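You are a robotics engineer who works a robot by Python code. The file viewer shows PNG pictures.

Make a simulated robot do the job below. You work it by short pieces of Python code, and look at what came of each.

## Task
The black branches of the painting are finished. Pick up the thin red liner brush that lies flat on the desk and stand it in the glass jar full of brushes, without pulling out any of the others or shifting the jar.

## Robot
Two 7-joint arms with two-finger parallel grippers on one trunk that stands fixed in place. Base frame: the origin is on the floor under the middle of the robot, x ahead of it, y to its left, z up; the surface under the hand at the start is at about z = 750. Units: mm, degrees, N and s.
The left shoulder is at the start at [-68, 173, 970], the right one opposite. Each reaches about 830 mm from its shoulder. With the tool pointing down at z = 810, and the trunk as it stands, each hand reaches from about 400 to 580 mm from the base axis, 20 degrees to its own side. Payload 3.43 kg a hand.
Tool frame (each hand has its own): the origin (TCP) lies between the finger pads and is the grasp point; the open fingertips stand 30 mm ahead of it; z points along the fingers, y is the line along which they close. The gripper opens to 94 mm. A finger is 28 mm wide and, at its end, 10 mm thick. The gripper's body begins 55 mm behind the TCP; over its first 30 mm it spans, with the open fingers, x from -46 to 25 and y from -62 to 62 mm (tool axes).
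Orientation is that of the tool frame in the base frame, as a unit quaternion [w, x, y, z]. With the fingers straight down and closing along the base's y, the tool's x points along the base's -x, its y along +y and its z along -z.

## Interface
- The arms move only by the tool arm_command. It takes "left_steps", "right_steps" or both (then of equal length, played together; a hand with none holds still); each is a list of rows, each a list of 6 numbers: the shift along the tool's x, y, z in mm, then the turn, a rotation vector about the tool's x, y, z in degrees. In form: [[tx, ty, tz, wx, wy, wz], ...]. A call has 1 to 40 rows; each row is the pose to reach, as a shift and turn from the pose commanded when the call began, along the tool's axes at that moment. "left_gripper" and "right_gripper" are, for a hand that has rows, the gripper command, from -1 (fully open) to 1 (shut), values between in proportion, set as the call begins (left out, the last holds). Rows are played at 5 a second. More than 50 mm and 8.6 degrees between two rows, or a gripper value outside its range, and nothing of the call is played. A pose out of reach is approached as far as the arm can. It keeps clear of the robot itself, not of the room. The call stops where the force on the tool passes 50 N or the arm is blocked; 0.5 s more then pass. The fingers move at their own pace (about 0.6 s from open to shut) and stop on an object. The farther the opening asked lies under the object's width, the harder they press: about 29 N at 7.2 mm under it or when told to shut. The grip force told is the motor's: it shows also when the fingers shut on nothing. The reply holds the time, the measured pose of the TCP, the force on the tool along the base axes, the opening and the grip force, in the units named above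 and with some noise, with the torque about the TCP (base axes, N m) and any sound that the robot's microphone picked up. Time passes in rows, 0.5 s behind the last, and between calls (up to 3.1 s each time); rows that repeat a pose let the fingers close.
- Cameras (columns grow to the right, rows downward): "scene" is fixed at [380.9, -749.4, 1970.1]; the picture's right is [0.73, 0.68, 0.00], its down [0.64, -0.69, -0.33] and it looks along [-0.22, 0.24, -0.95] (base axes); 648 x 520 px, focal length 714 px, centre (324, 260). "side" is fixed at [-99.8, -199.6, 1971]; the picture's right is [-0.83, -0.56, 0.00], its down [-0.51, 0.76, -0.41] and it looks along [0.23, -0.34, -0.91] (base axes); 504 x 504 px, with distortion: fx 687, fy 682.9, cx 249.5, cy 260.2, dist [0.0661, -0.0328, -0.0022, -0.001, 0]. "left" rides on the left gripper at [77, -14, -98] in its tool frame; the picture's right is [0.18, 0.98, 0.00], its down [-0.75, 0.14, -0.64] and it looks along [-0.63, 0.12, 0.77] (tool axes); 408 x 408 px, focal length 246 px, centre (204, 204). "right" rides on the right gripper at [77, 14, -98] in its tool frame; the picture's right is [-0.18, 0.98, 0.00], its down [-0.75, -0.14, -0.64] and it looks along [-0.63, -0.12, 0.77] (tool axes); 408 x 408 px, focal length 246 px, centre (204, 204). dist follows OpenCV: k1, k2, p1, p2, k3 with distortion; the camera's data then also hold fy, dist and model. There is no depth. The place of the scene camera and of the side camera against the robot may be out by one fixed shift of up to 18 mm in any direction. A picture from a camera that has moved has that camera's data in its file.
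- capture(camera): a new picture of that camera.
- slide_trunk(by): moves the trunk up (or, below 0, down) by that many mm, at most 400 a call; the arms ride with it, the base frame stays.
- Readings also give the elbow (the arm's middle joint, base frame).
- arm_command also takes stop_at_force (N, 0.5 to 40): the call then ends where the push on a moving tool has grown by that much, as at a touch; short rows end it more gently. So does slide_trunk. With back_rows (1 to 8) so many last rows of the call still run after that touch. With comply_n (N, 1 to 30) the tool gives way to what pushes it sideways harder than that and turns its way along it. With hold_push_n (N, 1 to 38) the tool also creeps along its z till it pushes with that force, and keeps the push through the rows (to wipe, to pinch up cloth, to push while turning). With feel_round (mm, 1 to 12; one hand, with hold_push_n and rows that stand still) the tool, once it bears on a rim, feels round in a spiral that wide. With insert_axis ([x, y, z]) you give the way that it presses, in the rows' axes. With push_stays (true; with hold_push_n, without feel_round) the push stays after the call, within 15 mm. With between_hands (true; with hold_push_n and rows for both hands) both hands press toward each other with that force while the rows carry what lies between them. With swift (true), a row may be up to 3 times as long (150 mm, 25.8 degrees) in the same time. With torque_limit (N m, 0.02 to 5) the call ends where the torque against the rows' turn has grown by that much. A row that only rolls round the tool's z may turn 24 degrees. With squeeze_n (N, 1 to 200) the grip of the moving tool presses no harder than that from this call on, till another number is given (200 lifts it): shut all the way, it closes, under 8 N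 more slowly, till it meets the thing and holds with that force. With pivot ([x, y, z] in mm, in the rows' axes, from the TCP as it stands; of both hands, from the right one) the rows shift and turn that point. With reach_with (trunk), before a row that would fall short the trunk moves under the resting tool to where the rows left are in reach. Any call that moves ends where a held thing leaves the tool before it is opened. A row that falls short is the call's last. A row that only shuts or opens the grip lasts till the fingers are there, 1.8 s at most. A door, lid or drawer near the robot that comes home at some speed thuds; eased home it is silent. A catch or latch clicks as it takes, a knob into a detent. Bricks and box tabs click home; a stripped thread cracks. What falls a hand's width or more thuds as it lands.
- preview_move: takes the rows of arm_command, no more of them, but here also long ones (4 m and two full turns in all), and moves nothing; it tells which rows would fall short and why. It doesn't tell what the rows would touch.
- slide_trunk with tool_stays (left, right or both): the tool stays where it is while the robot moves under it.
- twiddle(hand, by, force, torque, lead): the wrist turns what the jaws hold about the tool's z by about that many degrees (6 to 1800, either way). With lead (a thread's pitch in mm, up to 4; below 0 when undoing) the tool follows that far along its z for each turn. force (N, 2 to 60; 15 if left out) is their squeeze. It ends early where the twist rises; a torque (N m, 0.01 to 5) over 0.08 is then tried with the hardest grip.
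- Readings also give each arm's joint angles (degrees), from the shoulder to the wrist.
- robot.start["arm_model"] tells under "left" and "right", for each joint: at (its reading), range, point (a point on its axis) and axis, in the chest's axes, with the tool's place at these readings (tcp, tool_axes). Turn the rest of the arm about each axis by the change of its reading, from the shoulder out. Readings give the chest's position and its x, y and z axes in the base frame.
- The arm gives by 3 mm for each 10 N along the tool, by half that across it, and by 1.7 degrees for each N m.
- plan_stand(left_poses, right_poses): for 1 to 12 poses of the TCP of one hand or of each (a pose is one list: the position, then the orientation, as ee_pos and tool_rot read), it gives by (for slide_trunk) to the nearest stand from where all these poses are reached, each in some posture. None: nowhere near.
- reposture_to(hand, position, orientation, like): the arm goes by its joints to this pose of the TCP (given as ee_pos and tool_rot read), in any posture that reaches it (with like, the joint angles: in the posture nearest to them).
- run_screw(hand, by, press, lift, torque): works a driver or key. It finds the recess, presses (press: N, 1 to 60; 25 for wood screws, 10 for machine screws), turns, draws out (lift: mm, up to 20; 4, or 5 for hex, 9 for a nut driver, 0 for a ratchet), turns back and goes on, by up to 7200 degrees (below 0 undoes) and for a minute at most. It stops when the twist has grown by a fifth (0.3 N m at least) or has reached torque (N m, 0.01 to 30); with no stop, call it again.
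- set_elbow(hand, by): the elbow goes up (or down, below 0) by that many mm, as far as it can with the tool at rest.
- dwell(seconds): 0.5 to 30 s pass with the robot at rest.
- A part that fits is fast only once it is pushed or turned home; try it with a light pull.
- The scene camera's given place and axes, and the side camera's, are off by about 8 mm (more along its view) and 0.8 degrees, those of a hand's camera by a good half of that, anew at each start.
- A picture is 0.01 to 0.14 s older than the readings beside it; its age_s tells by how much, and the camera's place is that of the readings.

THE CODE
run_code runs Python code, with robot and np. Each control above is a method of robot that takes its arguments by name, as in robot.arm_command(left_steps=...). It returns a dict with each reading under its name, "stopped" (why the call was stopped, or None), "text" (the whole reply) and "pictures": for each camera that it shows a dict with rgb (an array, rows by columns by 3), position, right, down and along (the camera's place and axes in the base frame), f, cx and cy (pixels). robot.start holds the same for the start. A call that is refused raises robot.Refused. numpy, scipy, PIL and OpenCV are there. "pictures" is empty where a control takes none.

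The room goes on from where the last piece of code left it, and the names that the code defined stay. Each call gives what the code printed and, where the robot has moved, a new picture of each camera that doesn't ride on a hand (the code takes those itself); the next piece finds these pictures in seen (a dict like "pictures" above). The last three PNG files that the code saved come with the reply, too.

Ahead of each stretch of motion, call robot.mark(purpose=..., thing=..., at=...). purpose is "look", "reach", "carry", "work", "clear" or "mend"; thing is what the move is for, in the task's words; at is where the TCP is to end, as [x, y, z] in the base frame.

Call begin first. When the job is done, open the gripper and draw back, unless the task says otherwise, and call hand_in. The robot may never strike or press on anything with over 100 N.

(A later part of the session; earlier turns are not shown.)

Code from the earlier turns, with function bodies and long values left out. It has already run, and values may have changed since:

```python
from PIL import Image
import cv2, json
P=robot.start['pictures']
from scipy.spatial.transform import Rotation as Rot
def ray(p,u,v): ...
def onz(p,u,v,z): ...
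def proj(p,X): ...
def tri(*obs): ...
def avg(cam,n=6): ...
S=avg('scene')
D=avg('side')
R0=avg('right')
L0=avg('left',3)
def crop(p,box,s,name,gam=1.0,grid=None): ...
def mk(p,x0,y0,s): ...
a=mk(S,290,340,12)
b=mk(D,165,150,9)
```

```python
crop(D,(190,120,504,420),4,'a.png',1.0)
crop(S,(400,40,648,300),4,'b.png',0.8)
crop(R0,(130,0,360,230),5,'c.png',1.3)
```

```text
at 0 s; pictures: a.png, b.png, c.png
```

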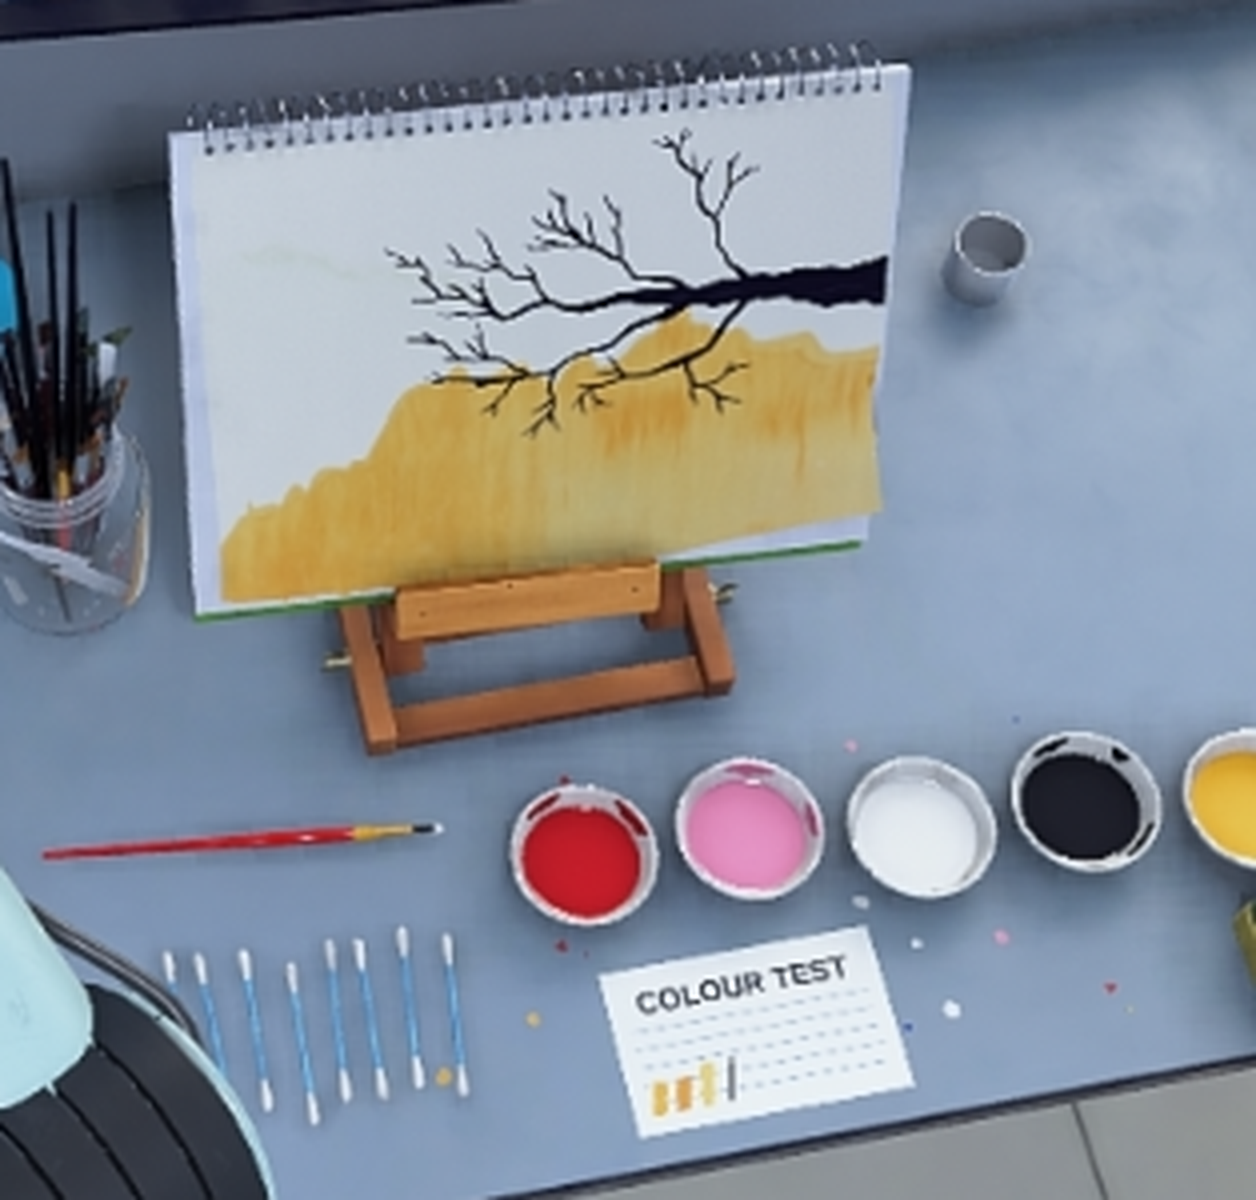

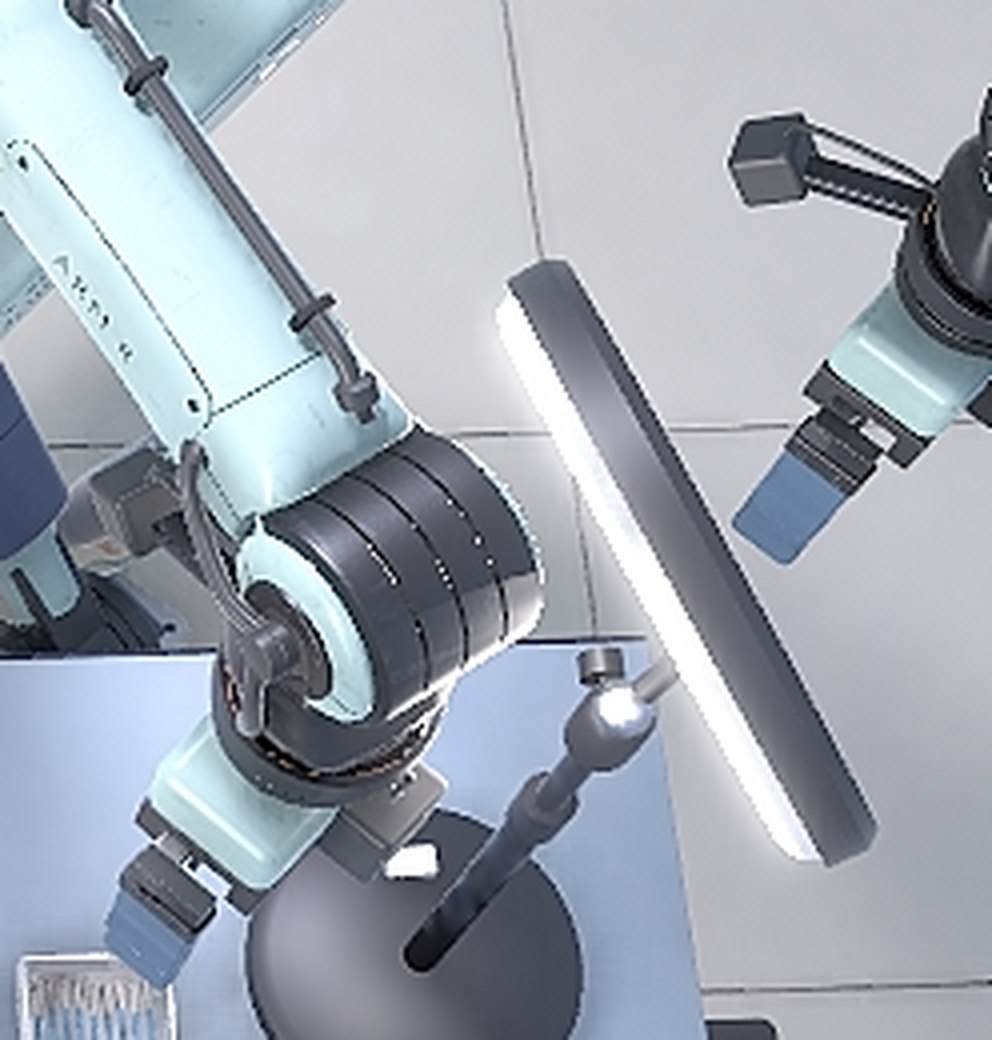

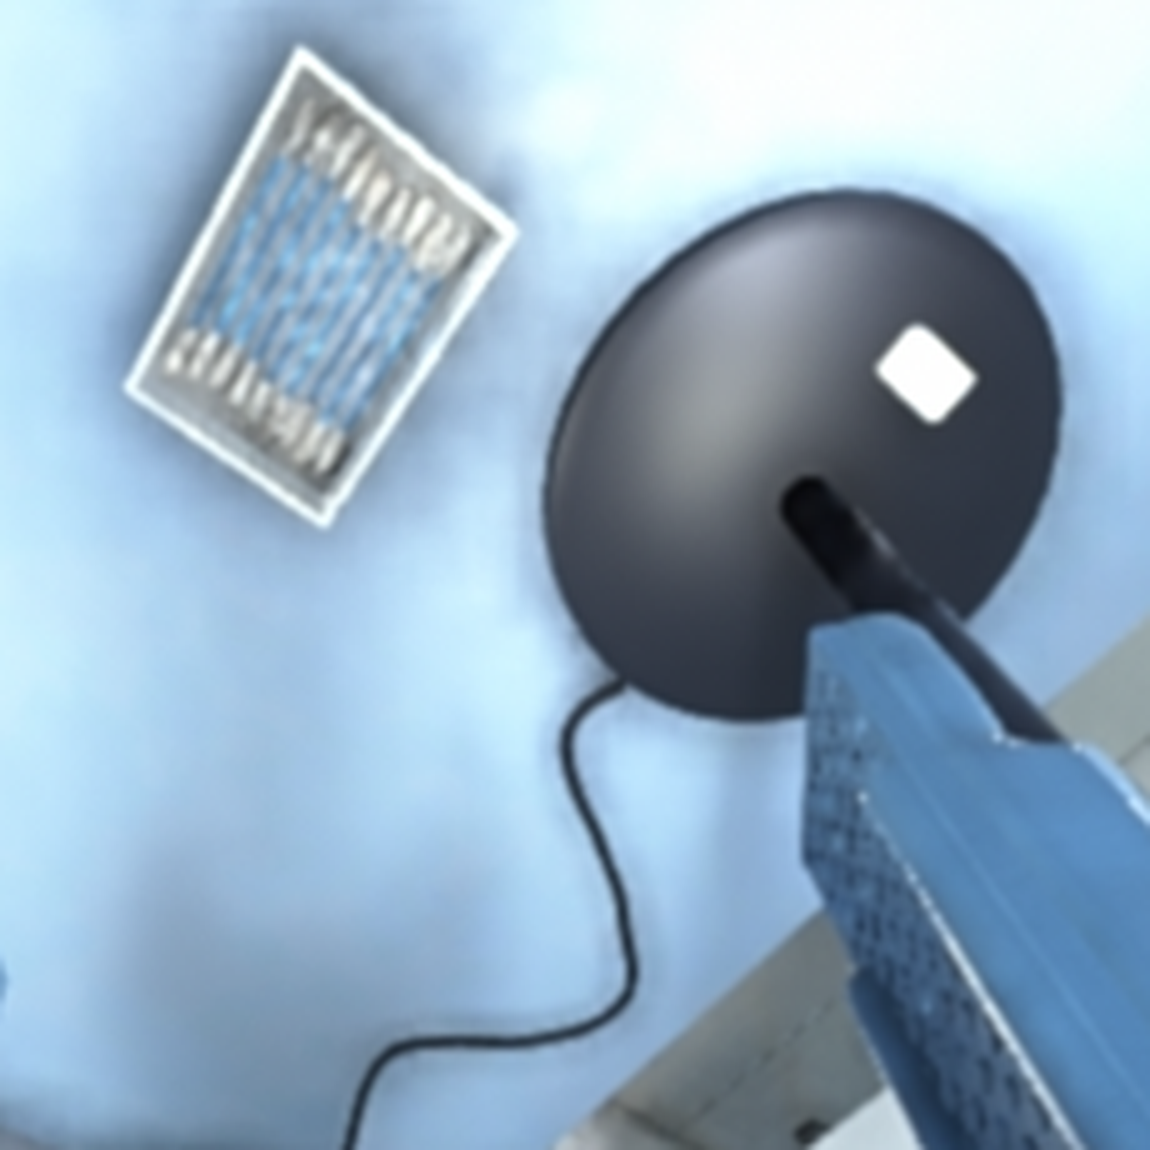

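```python
from scipy.optimize import least_squares
S['cam']='scene';D['cam']='side';R0['cam']='right';L0['cam']='left'
sc=mk(S,0,190,3); sd=mk(D,190,120,4); s2=mk(S,400,40,4); s3=mk(S,380,190,4); d2=mk(D,0,150,4); r1=mk(R0,0,20,7); r2=mk(R0,130,0,5); l1=mk(L0,0,0,3)
a0=mk(S,220,270,6); b0=mk(D,150,140,5)
F={} # name: (obs list, height over desk or None)
for n,(p,q) in dict(c1=((422,205),(866,925)),c2=((634,200),(598,974)),c3=((637,81),(641,1137)),c4=((428,87),(915,1086)),
   rd=((262,133),(1110,988)),wd=((382,135),(952,1009)),pd=((326,181),(1002,937)),y1=((689,174),(533,1019)),y2=((765,144),(444,1076)),p2=((385,344),(851,745)),r2=((617,351),(564,779))).items():
    F[n]=([sc(*p),sd(*q)],0)
F['padTL']=([sc(842,692),sd(170,133)],None)
F['padTR']=([sc(143,688),sd(911,65)],None)
F['padBL']=([sc(887,466),sd(196,612)],None)
F['lid']=([sc(1052,868),d2(714,183),r1(240,1006)],None)
F['sw']=([s2(412,860),d2(183,1008),r2(926,373),l1(76,88)],None)
F['bx1']=([r2(302,52),s3(101,357)],None)
F['bx2']=([r2(131,388),s3(113,555)],None)
F['bx3']=([r2(325,521),s3(265,551)],None)
F['bx4']=([r2(512,232),d2(433,878)],None)
F['pole']=([s3(500,355),d2(177,917),r2(808,502)],None)
F['butt']=([a0(755,223),b0(252,970)],2)
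F['fer']=([a0(264,179),b0(643,941)],4)
F['hair']=([a0(168,171),b0(716,936)],None)
F['mop']=([a(677,325),b(205,708)],None)
F['brown']=([a(675,870),b(150,278)],None)
F['green']=([a(135,590),b(520,470)],None)
F['tall1']=([a(508,840),b(235,90)],None)
KN=[(s2(135,970),[300.8,-429.4,1022.3]),(s2(758,546),[361.4,-93.9,936.3]),(d2(283,720),[288,-320.4,1022.3])]
cams=['scene','side','right','left']
def corr(p,C):
    x=C[p['cam']]; q=dict(p)
    M=np.stack([p['right'],p['down'],p['along']],1)
    q['position']=np.array(p['position'])+M@x[:3]
    if p['cam'] in('scene','side'): q['position']=q['position']+C['sh']
    M2=M@Rot.from_rotvec(np.radians(x[3:])).as_matrix()
    q['right'],q['down'],q['along']=M2.T
    return q
def BA(verbose=True,zd=(750,4)):
    names=list(F)
    X0=np.concatenate([np.zeros(24),np.zeros(3),[750]]+[tri(*F[n][0])[0] for n in names])
    def unp(x):
        C={c:x[6*i:6*i+6] for i,c in enumerate(cams)};C['sh']=x[24:27]
        return C,x[27],x[28:].reshape(-1,3)
    def res(x,det=False):
        C,z,X=unp(x);r=[];cache={};dd={}
        def cc(p):
            if id(p) not in cache: cache[id(p)]=corr(p,C)
            return cache[id(p)]
        for c in cams:
            s=1 if c in('scene','side') else .55
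            r+=list(C[c][:3]/(np.array([4,4,7])*s))+list(C[c][3:]/(.5*s))
        r+=list(C['sh']/8)+[(z-zd[0])/zd[1]]
        for n,Xi in zip(names,X):
            dd[n]=[]
            for p,u,v in F[n][0]:
                e=proj(cc(p),Xi)[0]-[u,v]; r+=list(e/.6); dd[n].append(round(float(np.linalg.norm(e)),1))
            if F[n][1] is not None: r.append((Xi[2]-z-F[n][1])/.7)
        for i,((p,u,v),Xk) in enumerate(KN):
            e=proj(cc(p),np.array(Xk))[0]-[u,v]; r+=list(e/1.2); dd['k%d'%i]=e
        return dd if det else np.array(r)
    o=least_squares(res,X0,loss='soft_l1',f_scale=2)
    C,z,X=unp(o.x);dd=res(o.x,True)
    if verbose:
        print(C,'desk',z)
        for n,Xi in zip(names,X): print(n,Xi,dd[n])
        print([dd['k%d'%i] for i in range(len(KN))])
    return C,z,dict(zip(names,X))
C,zd,X=BA()
Sc=corr(S,C);Dc=corr(D,C)
```

```text
{'scene': array([ 0.6, -0.3, -3.6, -0.4,  0.2, -0.2]), 'side': array([ 0.3, -0.6, -1. , -0. ,  0.4, -0. ]), 'right': array([ 0.7,  0.8,  8.2, -0.1,  0.1,  0.2]), 'left': array([-1.9,  0.4, -3.5,  0. , -0.2, -0.1]), 'sh': array([ 2.2, -0.7,  7.7])} desk 749.553953978838
c1 [-143.2 -667.3  749.5] [0.2, 0.2]
c2 [ -52.3 -577.6  749.5] [0.3, 0.3]
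c3 [-106.7 -522.9  749.6] [0.5, 0.5]
c4 [-197.5 -612.9  749.6] [0.1, 0.1]
rd [-249.4 -702.9  749.6] [0.1, 0.1]
wd [-194.6 -653.7  749.6] [0.1, 0.1]
pd [-197.5 -696.9  749.6] [0.0, 0.0]
y1 [ -39.1 -542.9  749.5] [0.1, 0.1]
y2 [ -19.3 -497.7  749.5] [0.1, 0.1]
p2 [ -94.7 -741.4  749.6] [0.0, 0.0]
r2 [   9.2 -650.5  749.6] [0.1, 0.1]
padTL [ 273.1 -712.2 1000.6] [0.1, 0.1]
padTR [  35.6 -928.1  981.9] [0.4, 0.5]
padBL [ 185.6 -600.4  818.3] [0.1, 0.1]
lid [ 395.  -692.3  765.2] [0.2, 0.6, 0.3]
sw [ 336.4 -223.7  774.4] [0.4, 0.5, 0.1, 0.1]
bx1 [ 238.1 -375.9  772.2] [0.1, 0.2]
bx2 [ 300.8 -439.1  768.8] [0.3, 0.5]
bx3 [ 346.9 -393.2  767.8] [0.2, 0.3]
bx4 [ 283.8 -330.6  771.6] [0.3, 0.4]
pole [ 366.5 -253.6  771.1] [0.3, 0.2, 0.4]
butt [ 191.7 -480.9  751.5] [0.2, 0.2]
fer [  76.5 -571.   753.6] [0.1, 0.1]
hair [  54.4 -588.4  753.7] [0.2, 0.3]
mop [ 281.1 -585.5  918.6] [0.1, 0.1]
brown [ 328.4 -639.3  959.6] [0.2, 0.2]
green [ 256.1 -656.4  932.1] [0.1, 0.1]
tall1 [ 315.6 -655.7 1015.8] [0.1, 0.1]
[array([ 0.4, -0. ]), array([-0.2,  0.3]), array([-0.1, -1. ])]
at 0 s; pictures: none, as the robot has not moved
```

```python
from PIL import ImageDraw
def circ(cx,cy,z,r,n=60):
    t=np.linspace(0,2*np.pi,n); return np.stack([cx+r*np.cos(t),cy+r*np.sin(t),z+0*t],1)
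def over(p,box,s,name,curves,gam=1.0,pts=()):
    im=crop(p,box,s,name,gam); d=ImageDraw.Draw(im); q=corr(p,C)
    for cu,col in curves:
        uv=(proj(q,np.array(cu,float))+.5-np.array(box[:2]))*s
        d.line([tuple(x) for x in uv],fill=col,width=1)
    for n,x in pts:
        u,v=(proj(q,np.array(x,float))[0]+.5-np.array(box[:2]))*s
        d.ellipse([u-3,v-3,u+3,v+3],outline='lime'); d.text((u+5,v-5),n,fill='lime')
    im.save(name)
J=(274,-616)
cur=[(circ(*J,880,28),'red'),(circ(*J,750,43),'yellow'),(circ(*J,845,43),'cyan')]
over(S,(290,340,370,430),12,'a.png',cur,.9)
over(D,(165,150,245,290),9,'b.png',cur,.7)
over(R0,(0,20,100,200),7,'c.png',cur,1.3)
for z in (1000,1050,1100,1150,1200): print(z,proj(Sc,[366.5,-253.6,z]),proj(Dc,[366.5,-253.6,z]))
def quat(M):
    q=Rot.from_matrix(M).as_quat(); return [float(q[3]),float(q[0]),float(q[1]),float(q[2])]
def mat(q): return Rot.from_quat([q[1],q[2],q[3],q[0]]).as_matrix()
def frame(x,z):
    z=np.array(z,float);z/=np.linalg.norm(z);x=np.array(x,float);x=x-z*(x@z);x/=np.linalg.norm(x)
    return np.stack([x,np.cross(z,x),z],1)
for az in (-50,-70,-90,-105,-120,-135,-150):
    zt=np.array([np.cos(np.radians(az)),np.sin(np.radians(az)),0]);M=frame([0,0,1],zt)
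    ps=[[float(v) for v in np.array([290,-605,h])-27*zt]+quat(M) for h in (1080,1000,910)]
    r=robot.plan_stand(right_poses=ps); print(az,r['text'])
```

```text
1000 [[542.6 231.9]] [[  2.1 340.8]]
1050 [[553.  219.2]] [[ -9.5 330.3]]
1100 [[564.5 205.2]] [[-22.2 318.7]]
1150 [[577.2 189.8]] [[-36.3 305.8]]
1200 [[591.3 172.6]] [[-52.  291.6]]
-50 by: 0.0
-70 by: 0.0
-90 by: 0.0
-105 by: 0.0
-120 by: 0.0
-135 by: None
-150 by: None
at 0 s; pictures: scene, side, a.png, b.png, c.png
```

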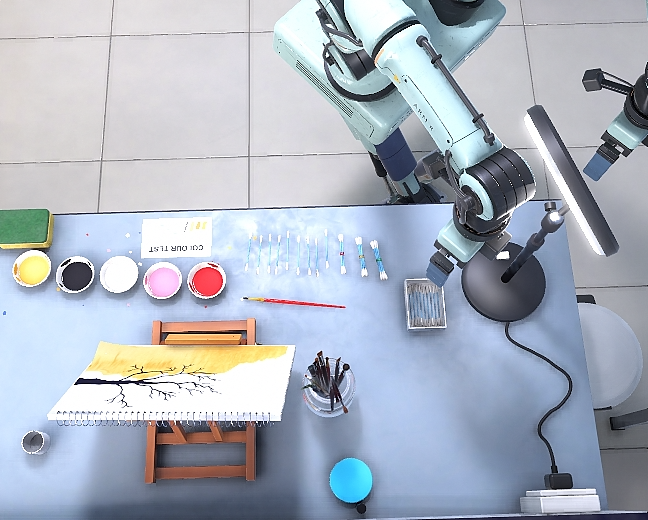

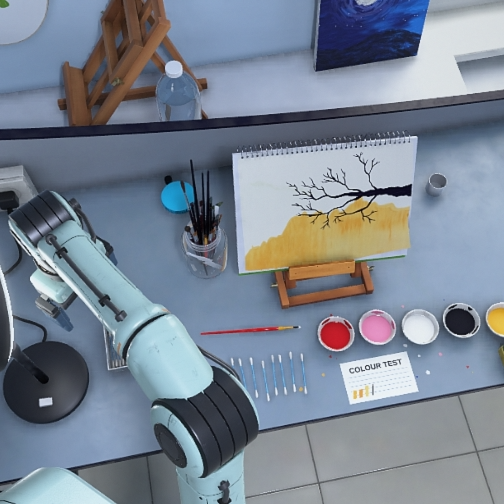

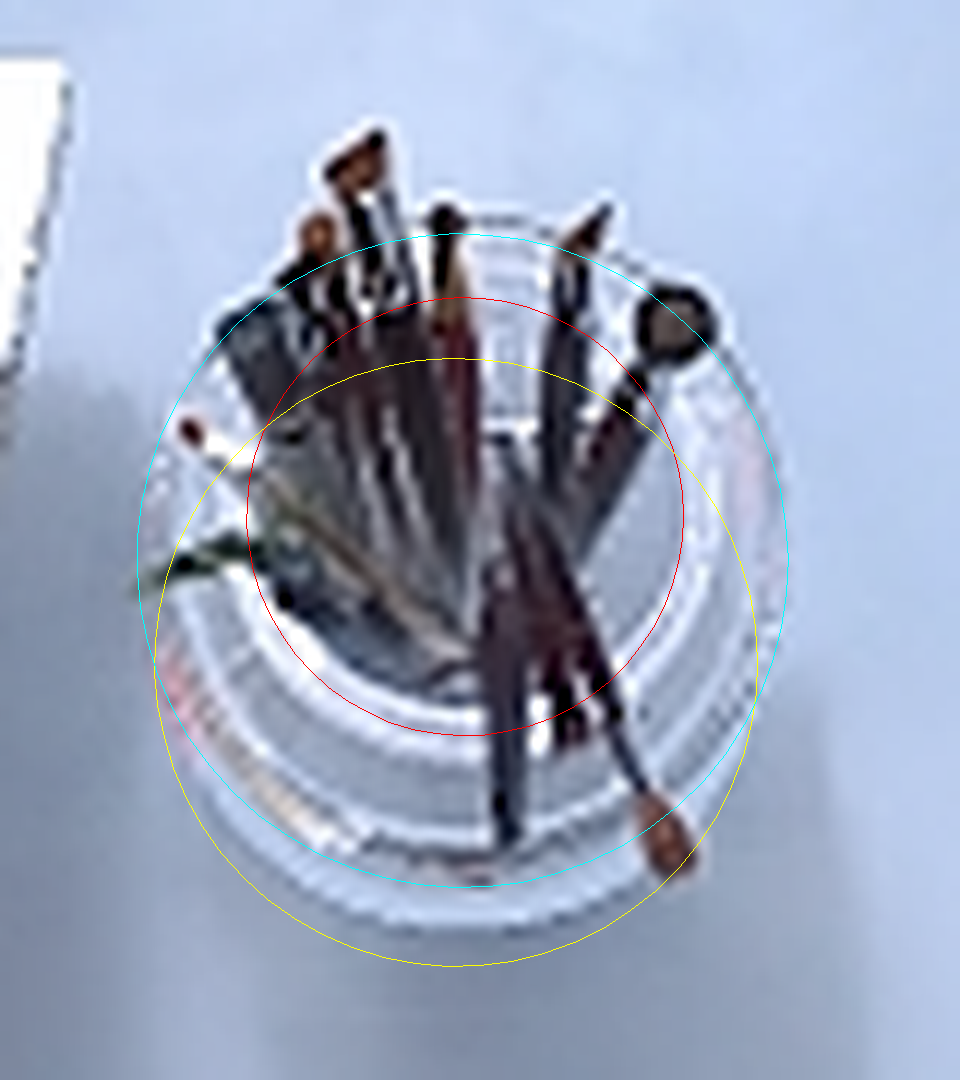

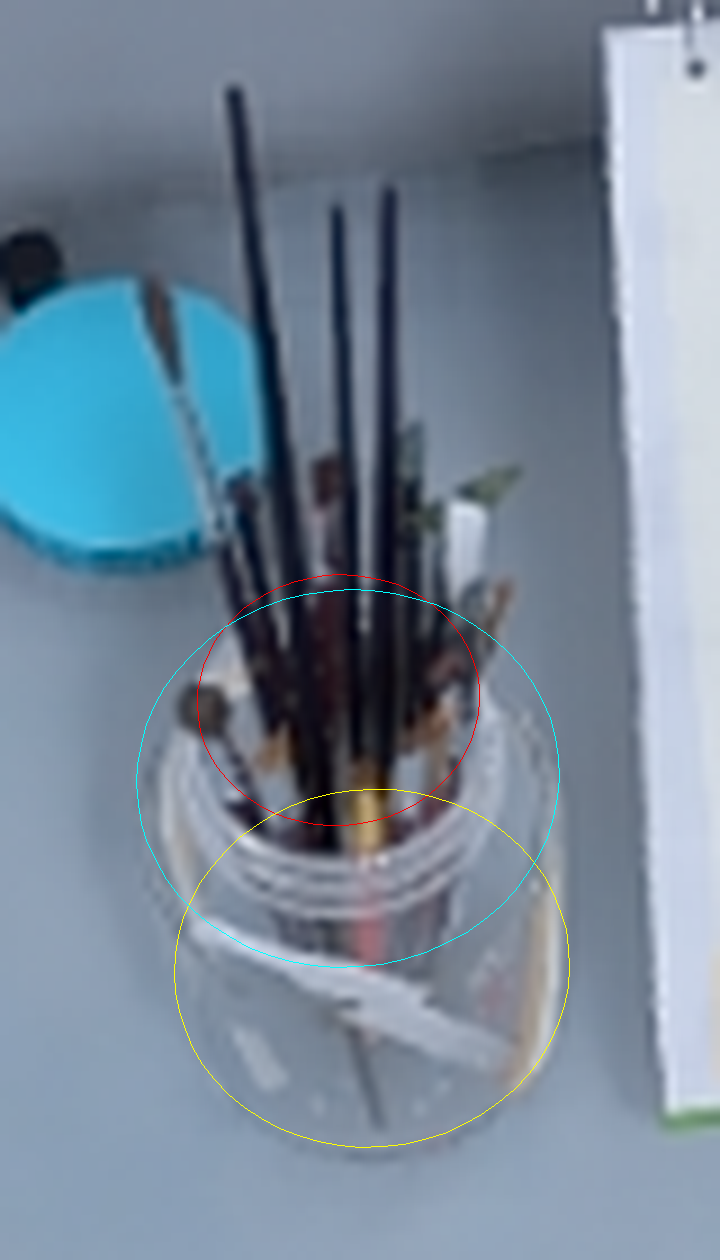

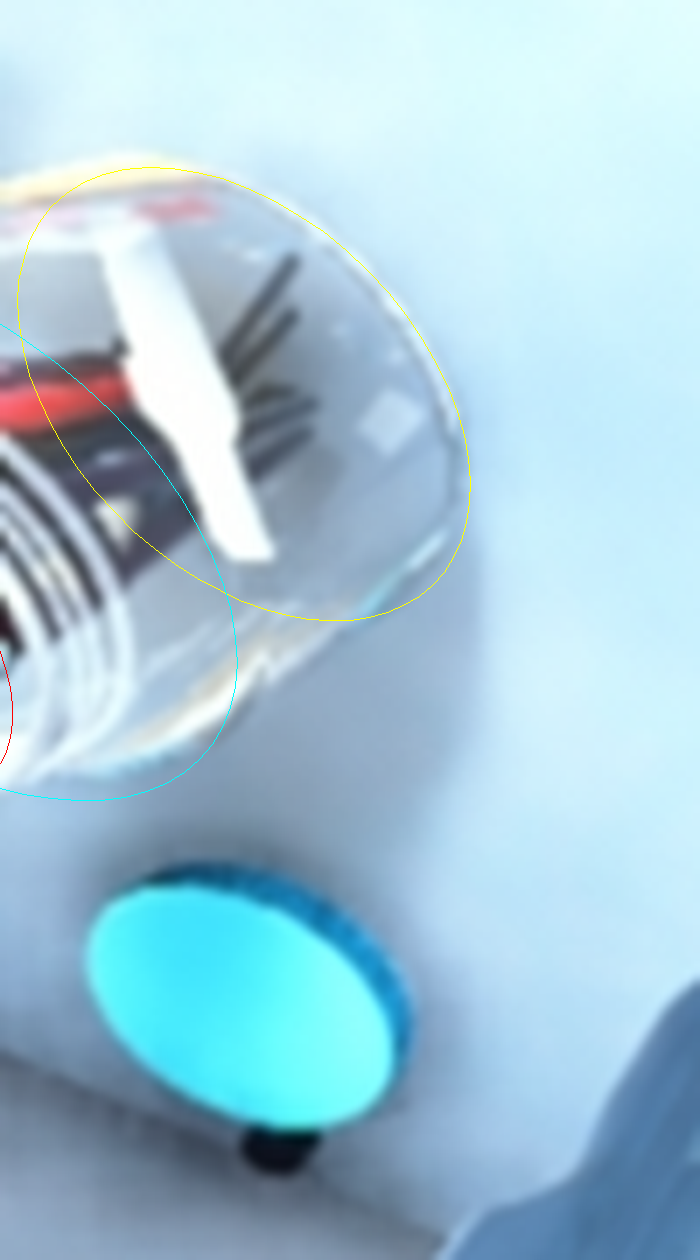

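```python
from scipy.spatial.transform import Slerp
cmdP=np.array(robot.start['right_ee_pos'],float); cmdM=mat(robot.start['right_tool_rot'])
def rows_for(poses,P0=None,M0=None):
    P0=cmdP if P0 is None else P0; M0=cmdM if M0 is None else M0
    return [[float(x) for x in np.r_[M0.T@(np.array(p)-P0),np.degrees(Rot.from_matrix(M0.T@M).as_rotvec())]] for p,M in poses]
def lin(p0,M0,p1,M1,n):
    s=Slerp([0,1],Rot.from_matrix([M0,M1]))
    return [(np.array(p0)+(np.array(p1)-p0)*t,s(t).as_matrix()) for t in np.arange(1,n+1)/n]
u=X['hair']-X['butt'];u[2]=0;print(np.linalg.norm(u));u/=np.linalg.norm(u)
Mp=frame(u,[0,0,-1]); G=X['butt']+140*u; G[2]=781
print(u*100,G)
for az in (-90,-105,-120):
  for tilt in (0,15):
    zt=np.array([np.cos(np.radians(az)),np.sin(np.radians(az)),-np.tan(np.radians(tilt))]);M=frame([0,0,1],zt);zt=M[:,2]
    H=G+[0,0,90]
    T=np.array([290,-605,1050])-27*zt
    ps=lin(cmdP,cmdM,H,Mp,6)+lin(H,Mp,G,Mp,2)+lin(G,Mp,H+[0,40,50],Mp,3)+lin(H+[0,40,50],Mp,T+[0,60,0],M,16)+lin(T+[0,60,0],M,T,M,2)+lin(T,M,T-[0,0,145],M,5)
    r=robot.preview_move(right_steps=rows_for(ps)); print(az,tilt,r['text'])
print(r.keys())
```

```text
174.374643575451
[-78.7 -61.6   0. ] [  81.5 -567.2  781. ]
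-90 0 every row is in reach
-90 15 every row is in reach
-105 0 every row is in reach
-105 15 every row is in reach
-120 0 every row is in reach
-120 15 every row is in reach
dict_keys(['stopped', 'text', 'every row is in reach', 'pictures'])
at 0 s; pictures: scene, side
```

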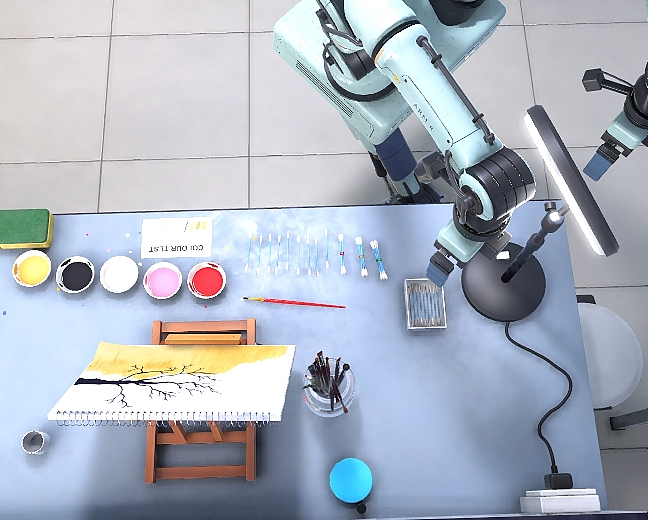

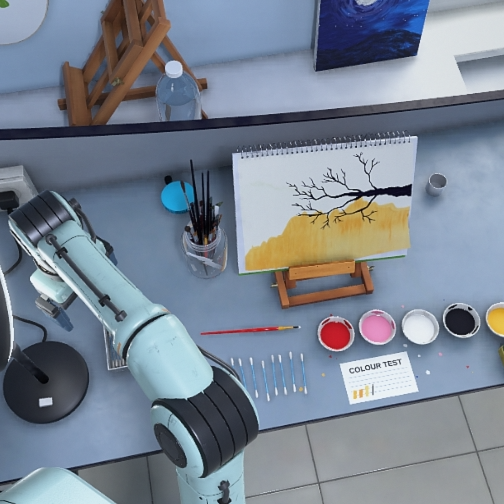

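```python
AM=robot.start['arm_model']['right']
CP=np.array(robot.start['chest position']);CA=np.array(robot.start['chest axes']).T
def fk(q,CP=CP,CA=CA):
    R=np.eye(3);t=np.zeros(3);pts=[];axs=[]
    for i in range(7):
        p=np.array(AM['point'][i]);ax=np.array(AM['axis'][i]);ax/=np.linalg.norm(ax)
        pts.append(R@p+t);axs.append(R@ax)
        Ri=Rot.from_rotvec(ax*np.radians(q[i]-AM['at'][i])).as_matrix()
        t=t+R@(p-Ri@p);R=R@Ri
    return CP+CA@(R@np.array(AM['tcp'])+t),CA@R@np.array(AM['tool_axes']).T,CP+np.array(pts)@CA.T,np.array(axs)@CA.T
rng=np.array(AM['range'])
def ik(q,p,M):
    q=np.array(q,float)
    for _ in range(60):
        pp,MM,pts,axs=fk(q)
        e=np.r_[(p-pp)/300,Rot.from_matrix(M@MM.T).as_rotvec()]
        Jm=np.vstack([np.cross(axs,pp-pts).T/300,axs.T])
        dq=Jm.T@np.linalg.solve(Jm@Jm.T+1e-3*np.eye(6),e)
        q=np.clip(q+np.degrees(dq)*.5,rng[:,0],rng[:,1])
    return q,np.linalg.norm(e)
q0=robot.start['right_joint angles'];print(fk(q0)[0],fk(q0)[2][3])
for az in (-90,-110):
    zt=np.array([np.cos(np.radians(az)),np.sin(np.radians(az)),0]);M=frame([0,0,1],zt)
    H=G+[0,0,90];T=np.array([290,-605,1050])-27*zt
    ps=lin(cmdP,cmdM,H,Mp,6)+lin(H,Mp,G,Mp,2)+lin(G,Mp,H+[0,40,50],Mp,3)+lin(H+[0,40,50],Mp,T+[0,40,0],M,16)+lin(T+[0,40,0],M,T,M,2)+lin(T,M,T-[0,0,145],M,5)
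    q=q0
    for i,(p,Mi) in enumerate(ps):
        q,e=ik(q,p,Mi)
        if i in(5,7,10,14,18,22,26,28,33): 
            pts=fk(q)[2];print(az,i,q,round(e,3),'elb',pts[3],'wr',pts[5])
M0=mat(robot.start['right_tool_rot']);P0=np.array(robot.start['right_ee_pos'])
CT=M0.T@(R0['position']-P0);CR=M0.T@np.stack([R0['right'],R0['down'],R0['along']],1)
def vcam(p,M):
    A=M@CR; return dict(position=p+M@CT,right=A[:,0],down=A[:,1],along=A[:,2],f=246.1,cx=204,cy=204,cam='right')
for p,M in lin(cmdP,cmdM,G+[0,0,50],Mp,8):
    print(p,proj(vcam(p,M),np.array([[272,-614,872],X['mop'],X['butt'],X['fer']])).ravel())
for p in ([170,-480,1000],[150,-500,980],[130,-515,950]):
    print(p,proj(vcam(np.array(p),Mp),np.array([[272,-614,872],X['mop'],X['butt'],X['fer']])).ravel())
print('foot',tri(sc(753,388),sd(382,740)),'ledge',tri(sc(725,434),sd(397,642)),tri(sc(724,447),sd(396,597)))
```

```text
[ 300.1 -373.2 1053.9] [  12.  -290.4 1263.6]
-90 5 [  35.1    5.1  -35.3  105.     6.7   49.  -112.9] 0.0 elb [  12.6 -329.2 1244.6] wr [  81.5 -567.2 1076.1]
-90 7 [  40.6   16.9  -32.3  108.1   19.    36.7 -123. ] 0.0 elb [  52.  -364.4 1204.7] wr [  81.5 -567.2  986.1]
-90 10 [  29.4   -7.4  -32.7  110.    -5.6   54.2 -100. ] 0.0 elb [ -38.7 -294.3 1271.4] wr [  81.5 -527.2 1126.1]
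-90 14 [ 28.5 -10.  -13.5 113.1 -40.5  52.6 -70.7] 0.0 elb [ -41.4 -281.  1276.7] wr [ 162.2 -454.6 1141.9]
-90 18 [ 26.   -5.9  -1.  114.3 -70.1  62.5 -51.1] 0.0 elb [ -16.7 -285.9 1271.7] wr [ 224.6 -390.2 1127.9]
-90 22 [ 22.6   1.5   4.2 114.4 -93.8  76.4 -43.5] 0.0 elb [  21.4 -296.9 1258.1] wr [ 266.5 -346.7 1093. ]
-90 26 [  20.6    9.2    4.   113.5 -116.2   88.   -44.6] 0.0 elb [  58.8 -306.7 1238.9] wr [ 290.  -332.9 1050. ]
-90 28 [  23.9   10.2    1.6  109.2 -118.9   81.9  -45.1] 0.0 elb [  60.9 -314.  1234. ] wr [ 290.  -372.9 1050. ]
-90 33 [  27.1   29.4   -0.6  109.7 -123.4   88.3  -25.9] 0.0 elb [ 133.6 -344.8 1159.1] wr [ 290.  -372.9  905. ]
-110 5 [  35.1    5.1  -35.3  105.     6.7   49.  -112.9] 0.0 elb [  12.6 -329.2 1244.6] wr [  81.5 -567.2 1076.1]
-110 7 [  40.6   16.9  -32.3  108.1   19.    36.7 -123. ] 0.0 elb [  52.  -364.4 1204.7] wr [  81.5 -567.2  986.1]
-110 10 [  29.4   -7.4  -32.7  110.    -5.6   54.2 -100. ] 0.0 elb [ -38.7 -294.3 1271.4] wr [  81.5 -527.2 1126.1]
-110 14 [ 26.9  -7.1 -14.4 109.2 -38.8  58.2 -68.6] 0.0 elb [ -27.5 -289.4 1272.1] wr [ 178.8 -463.7 1142.4]
-110 18 [ 21.6   0.4  -4.5 105.1 -63.3  73.1 -51.7] 0.0 elb [  14.  -299.1 1259.3] wr [ 261.9 -406.2 1129.6]
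-110 22 [ 16.   10.8  -1.8  99.5 -82.5  89.  -47.7] 0.0 elb [  67.9 -305.1 1235.2] wr [ 326.  -364.8 1095. ]
-110 26 [  11.7   20.8   -4.3   93.4 -101.1  100.   -51.7] 0.0 elb [ 116.7 -302.7 1204.9] wr [ 369.4 -346.9 1050. ]
-110 28 [  15.2   22.2   -6.    88.7 -102.6   94.5  -53.9] 0.0 elb [ 119.2 -312.4 1197.1] wr [ 369.4 -386.9 1050. ]
-110 33 [  19.7   38.4   -6.6   89.2 -101.8   93.7  -36.4] 0.0 elb [ 173.  -328.  1123.6] wr [ 369.4 -386.9  905. ]
[ 273.4 -396.7 1024.6] [  -4.3  122.1   -1.7  148.7  125.6    4.1  -13.4 -149.1]
[ 246.  -421.1  997. ] [   6.8  142.2   12.   176.1  150.6   26.9   20.4 -140.8]
[ 218.6 -445.4  969.3] [  18.   168.6   25.6  211.   173.9   55.8   57.3 -120.3]
[ 191.2 -469.8  941.6] [ 28.2 201.3  37.9 253.1 194.1  89.8  94.8 -87.9]
[ 163.7 -494.1  914. ] [ 36.2 239.8  47.1 301.5 210.1 127.5 130.2 -44.6]
[ 136.3 -518.5  886.3] [ 40.8 283.3  52.1 355.1 221.1 167.7 161.2   7.3]
[ 108.9 -542.8  858.7] [ 40.7 331.1  51.3 413.1 226.8 209.  185.8  65.2]
[  81.5 -567.2  831. ] [ 34.8 382.5  43.6 474.7 227.  250.5 202.7 126.3]
[170, -480, 1000] [ 35.1 139.9  41.8 185.3 196.   93.1 164.7 -66. ]
[150, -500, 980] [ 45.1 174.3  52.6 222.7 202.4 118.8 173.9 -28.8]
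[130, -515, 950] [ 44.5 213.1  52.2 267.1 205.4 146.1 177.3   5. ]
foot (array([  86.5, -606. ,  777.3]), [7.4, 7.4]) ledge (array([ 101.6, -639. ,  809.9]), [7.2, 7.2]) (array([ 110.8, -647.6,  833.1]), [5.7, 5.7])
at 0 s; pictures: none, as the robot has not moved
```

```python
def ease(p0,M0,p1,M1,n):
    s=Slerp([0,1],Rot.from_matrix([M0,M1])); t=np.arange(1,n+1)/n; t=.4*t+.6*(1-np.cos(np.pi*t))/2
    return [(np.array(p0)+(np.array(p1)-p0)*k,s(min(k,1)).as_matrix()) for k in t]
def go(poses,**kw):
    global cmdP,cmdM,last
    last=robot.arm_command(right_steps=rows_for(poses),**kw)
    if last['stopped']:
        cmdP=np.array(last['right_ee_pos'],float);cmdM=mat(last['right_tool_rot'])
    else: cmdP,cmdM=np.array(poses[-1][0],float),poses[-1][1]
    print('\n'.join(l for l in last['text'].split('\n') if not l.startswith('left')))
    print('cmd',cmdP,'rot err',np.degrees(Rot.from_matrix(mat(last['right_tool_rot'])@cmdM.T).as_rotvec()))
    return last
def gv(w): return float(1-2*w/94)
robot.mark(purpose='reach',thing='thin red liner brush',at=[float(x) for x in G])
W1=np.array([160,-495,955.])
go(ease(cmdP,cmdM,W1,Mp,8),right_gripper=gv(26))
R1=avg('right');R1['cam']='right'
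over(R1,(0,0,408,408),3,'a.png',[],1.3,[(n,X[n]) for n in('butt','fer','hair','mop','brown','green','tall1','padBL','bx1','bx2','bx3','bx4')])
```

```text
clock: 2.2
right_ee_pos: [157.7, -496.4, 954.8]
right_tool_rot: [0.0, -0.327, 0.945, 0.002]
right_wrist_force: [0.5, -0.3, 0.6]
right_wrist_torque: [0.01, 0.01, 0.0]
right_width: 26.3
right_grip_force: 0.1
right_joint angles: [22.9, -7.2, -23.7, 103.8, -10.4, 62.1, -83.6]
right_elbow: [-33.5, -295.1, 1268.1]
right joints allow a turn about the tool's z of: [260.0, -90.0]
trunk travel left (down, up): [-249.0, 87.0]
chest position: [-97.9, 0.3, 976.9]
chest axes: [[0.9865, 0.0, -0.1639], [0.0, 1.0, 0.0], [0.1639, 0.0, 0.9865]]
cmd [ 160. -495.  955.] rot err [0.2 0.1 0.1]
at 2 s; pictures: scene, side, a.png
```

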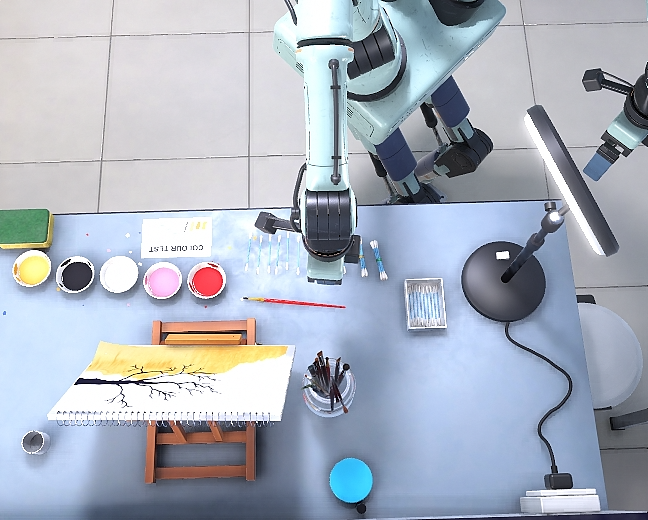

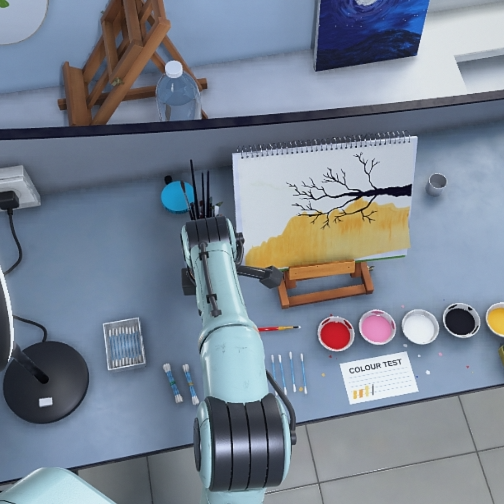

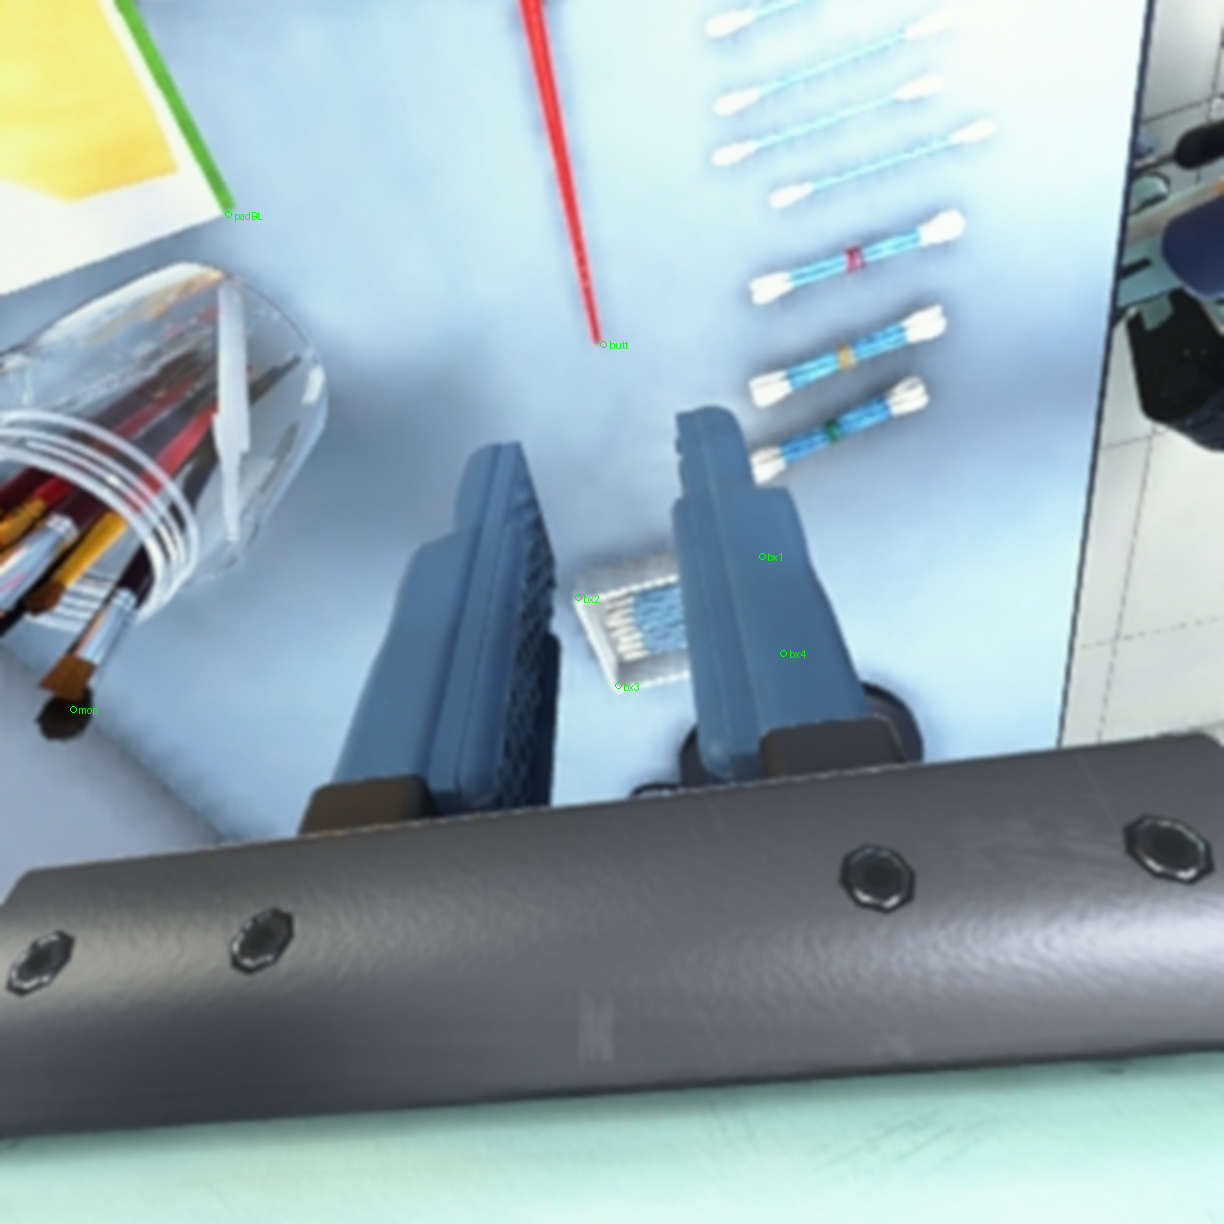

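```python
def tcp_of(p):
    A=np.stack([p['right'],p['down'],p['along']],1);M=A@CR.T;return p['position']-M@CT,M
print('tcp from cam',tcp_of(R1)[0],CT)
h1=mk(R1,0,0,3)
F['butt'][0].append(h1(598,343));F['mop'][0].append(h1(66,714));F['padBL'][0].append(h1(229,213));F['bx2'][0].append(h1(577,597));F['bx3'][0].append(h1(617,691))
F['rb']=([h1(854,259),sc(1025,190)],None);F['yb']=([h1(846,355),sc(1083,200)],None);F['gb']=([h1(835,431),sc(1136,209)],None)
C,zd,X=BA()
for w,obs in ((26.3,[(518,442),(678,413)]),(93.9,[(338,473),(877,375)])):
    for cam in (vcam(np.zeros(3),np.eye(3)),corr(vcam(np.zeros(3),np.eye(3)),C)):
        print(w,obs,((proj(cam,np.array([[13,-w/2,29],[13,w/2,29],[-13,-w/2,29]]))+.5)*3).ravel())
crop(R1,(0,70,130,260),7,'a.png',1.2)
```

```text
tcp from cam [ 159.9 -495.6  955.3] [ 77.2  14.2 -97.6]
{'scene': array([ 0.9, -1. , -3.4, -0.5,  0.2, -0.4]), 'side': array([ 0.6, -1.1,  0.2, -0. ,  0.3, -0.1]), 'right': array([ 1.1,  1.2,  9.4, -0.1,  0.2,  0.1]), 'left': array([-2. ,  0.6, -3.1,  0. , -0.2, -0.1]), 'sh': array([ 1.4, -0.5,  7.5])} desk 748.3715960872712
c1 [-141.8 -668.   748.3] [0.2, 0.2]
c2 [ -51.  -578.1  748.3] [0.3, 0.3]
c3 [-105.5 -523.5  748.4] [0.5, 0.5]
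c4 [-196.1 -613.7  748.4] [0.1, 0.1]
rd [-247.8 -703.7  748.4] [0.1, 0.1]
wd [-193.1 -654.5  748.4] [0.1, 0.1]
pd [-195.9 -697.7  748.4] [0.0, 0.0]
y1 [ -37.9 -543.5  748.4] [0.1, 0.1]
y2 [ -18.1 -498.2  748.4] [0.1, 0.1]
p2 [ -93.1 -742.   748.4] [0.0, 0.0]
r2 [  10.6 -650.9  748.4] [0.1, 0.1]
padTL [ 274.1 -711.9 1000.4] [0.1, 0.1]
padTR [  37.1 -928.3  981.2] [0.3, 0.4]
padBL [ 186.6 -600.2  816. ] [0.1, 0.6, 0.2]
lid [ 396.4 -692.   764.5] [0.2, 0.5, 0.3]
sw [ 337.  -223.6  774.4] [0.4, 0.5, 0.1, 0.1]
bx1 [ 239.  -375.8  771.4] [0.2, 0.3]
bx2 [ 301.8 -438.8  767.7] [0.4, 0.5, 0.1]
bx3 [ 347.4 -392.9  770.3] [0.6, 0.5, 0.4]
bx4 [ 284.6 -330.4  771.5] [0.2, 0.3]
pole [ 367.  -253.5  771.1] [0.3, 0.2, 0.4]
butt [ 193.  -481.6  750.3] [0.3, 0.4, 0.5]
fer [  77.8 -571.3  752.4] [0.1, 0.1]
hair [  55.7 -588.7  752.8] [0.2, 0.2]
mop [ 282.  -585.3  919.6] [0.2, 0.3, 0.1]
brown [ 329.4 -639.   959.5] [0.2, 0.2]
green [ 257.2 -656.2  931.9] [0.1, 0.1]
tall1 [ 316.5 -655.3 1015.7] [0.1, 0.1]
rb [ 120.5 -413.6  756.8] [0.1, 0.2]
yb [ 150.  -393.7  756.7] [0.1, 0.2]
gb [ 177.7 -377.1  757.7] [0.2, 0.2]
[array([ 0.1, -0.2]), array([-0.2,  0.3]), array([ 0. , -0.9])]
26.3 [(518, 442), (678, 413)] [534.  460.8 670.8 437.7 564.5 568.8]
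26.3 [(518, 442), (678, 413)] [519.6 442.3 666.2 416.9 553.7 559.1]
93.9 [(338, 473), (877, 375)] [366.6 489.1 856.  406.4 413.5 591.6]
93.9 [(338, 473), (877, 375)] [340.8 473.4 865.1 382.4 393.5 583.8]
at 2 s; pictures: a.png
```

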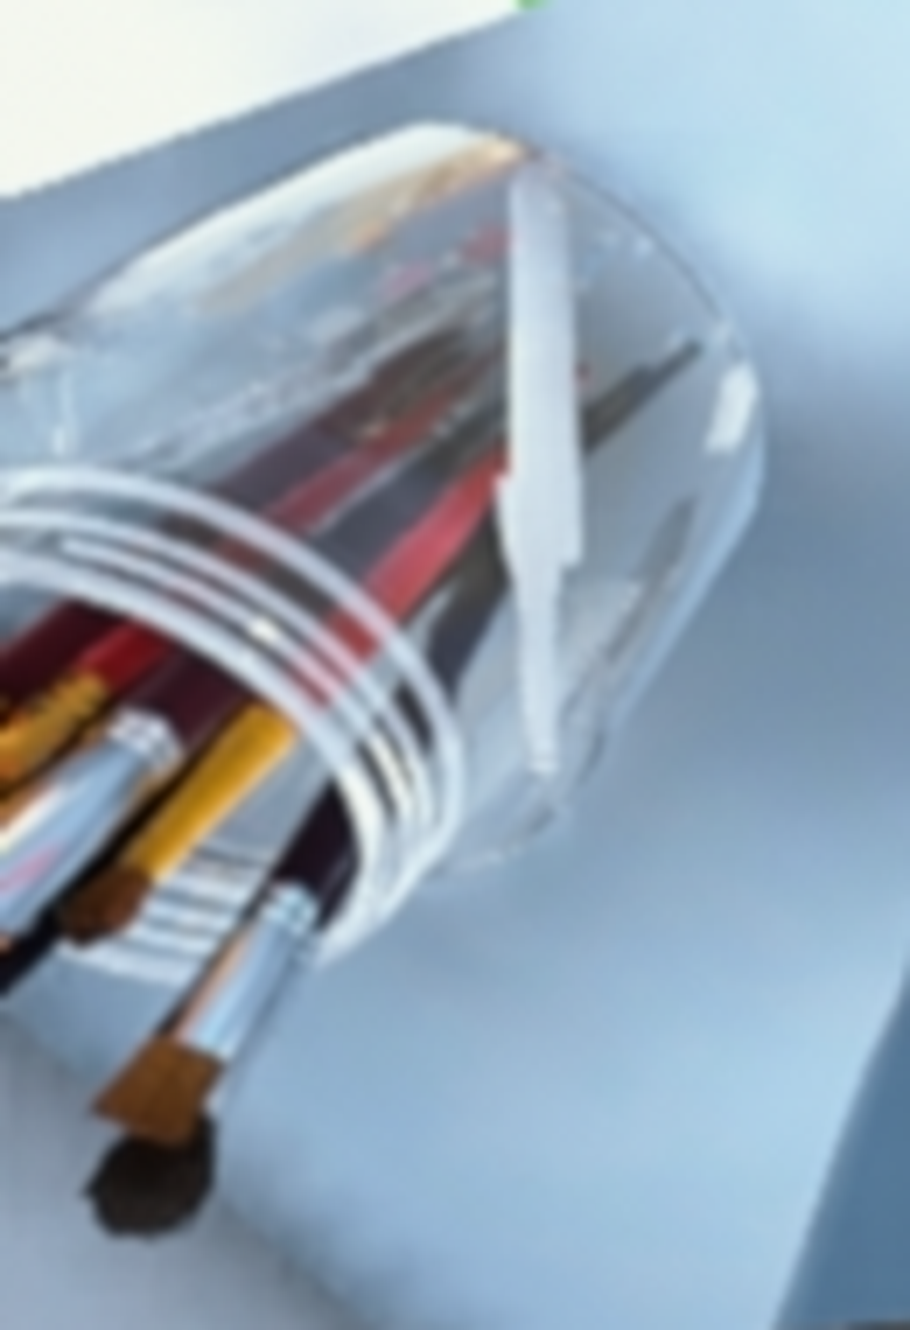

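```python
V0=vcam(np.zeros(3),np.eye(3));hv=mk(V0,0,0,3)
KN+= [(hv(518,442),[13,-13.15,29]),(hv(678,413),[13,13.15,29]),(hv(338,473),[13,-46.95,29]),(hv(877,375),[13,46.95,29])]
C,zd,X=BA(False);print(C['right'],zd)
u=X['hair']-X['butt'];u[2]=0;u/=np.linalg.norm(u)
Mp=frame(u,[0,0,-1]); G=X['butt']+143*u; G[2]=781;print(G)
W2=G+[0,0,35]
def bez(ps,t):
    ps=[np.array(p,float) for p in ps]
    while len(ps)>1: ps=[(1-t)*p+t*q for p,q in zip(ps[:-1],ps[1:])]
    return ps[0]
def tt(n): t=np.arange(1,n+1)/n; return np.minimum(.4*t+.6*(1-np.cos(np.pi*t))/2,1)
go([(bez([cmdP,W2+[5,5,55],W2],t),Mp) for t in tt(8)])
R2=avg('right');R2['cam']='right';print(tcp_of(R2)[0])
over(R2,(0,0,408,408),3,'a.png',[],1.3,[(n,X[n]) for n in('butt','fer','hair','padBL','rb','yb','gb')])
crop(R2,(140,40,260,200),8,'b.png',1.3)
```

```text
[-0.   1.2 12.5  0.   0.3  0.2] 746.6131556051407
[  81.3 -569.3  781. ]
clock: 4.2
right_ee_pos: [79.8, -568.9, 815.4]
right_tool_rot: [-0.001, -0.327, 0.945, 0.001]
right_wrist_force: [0.4, 0.3, -0.4]
right_wrist_torque: [-0.01, 0.01, -0.04]
right_width: 26.3
right_grip_force: 0.0
right_joint angles: [37.7, 12.5, -35.3, 106.8, 14.5, 41.9, -119.7]
right_elbow: [37.9, -351.6, 1220.6]
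right joints allow a turn about the tool's z of: [330.0, -60.0]
trunk travel left (down, up): [-249.0, 87.0]
chest position: [-97.9, 0.2, 976.9]
chest axes: [[0.9865, 0.0, -0.1639], [0.0, 1.0, 0.0001], [0.1639, -0.0001, 0.9865]]
cmd [  81.3 -569.3  816. ] rot err [0.1 0.1 0.2]
[  81.8 -570.7  817. ]
at 5 s; pictures: scene, side, a.png, b.png
```

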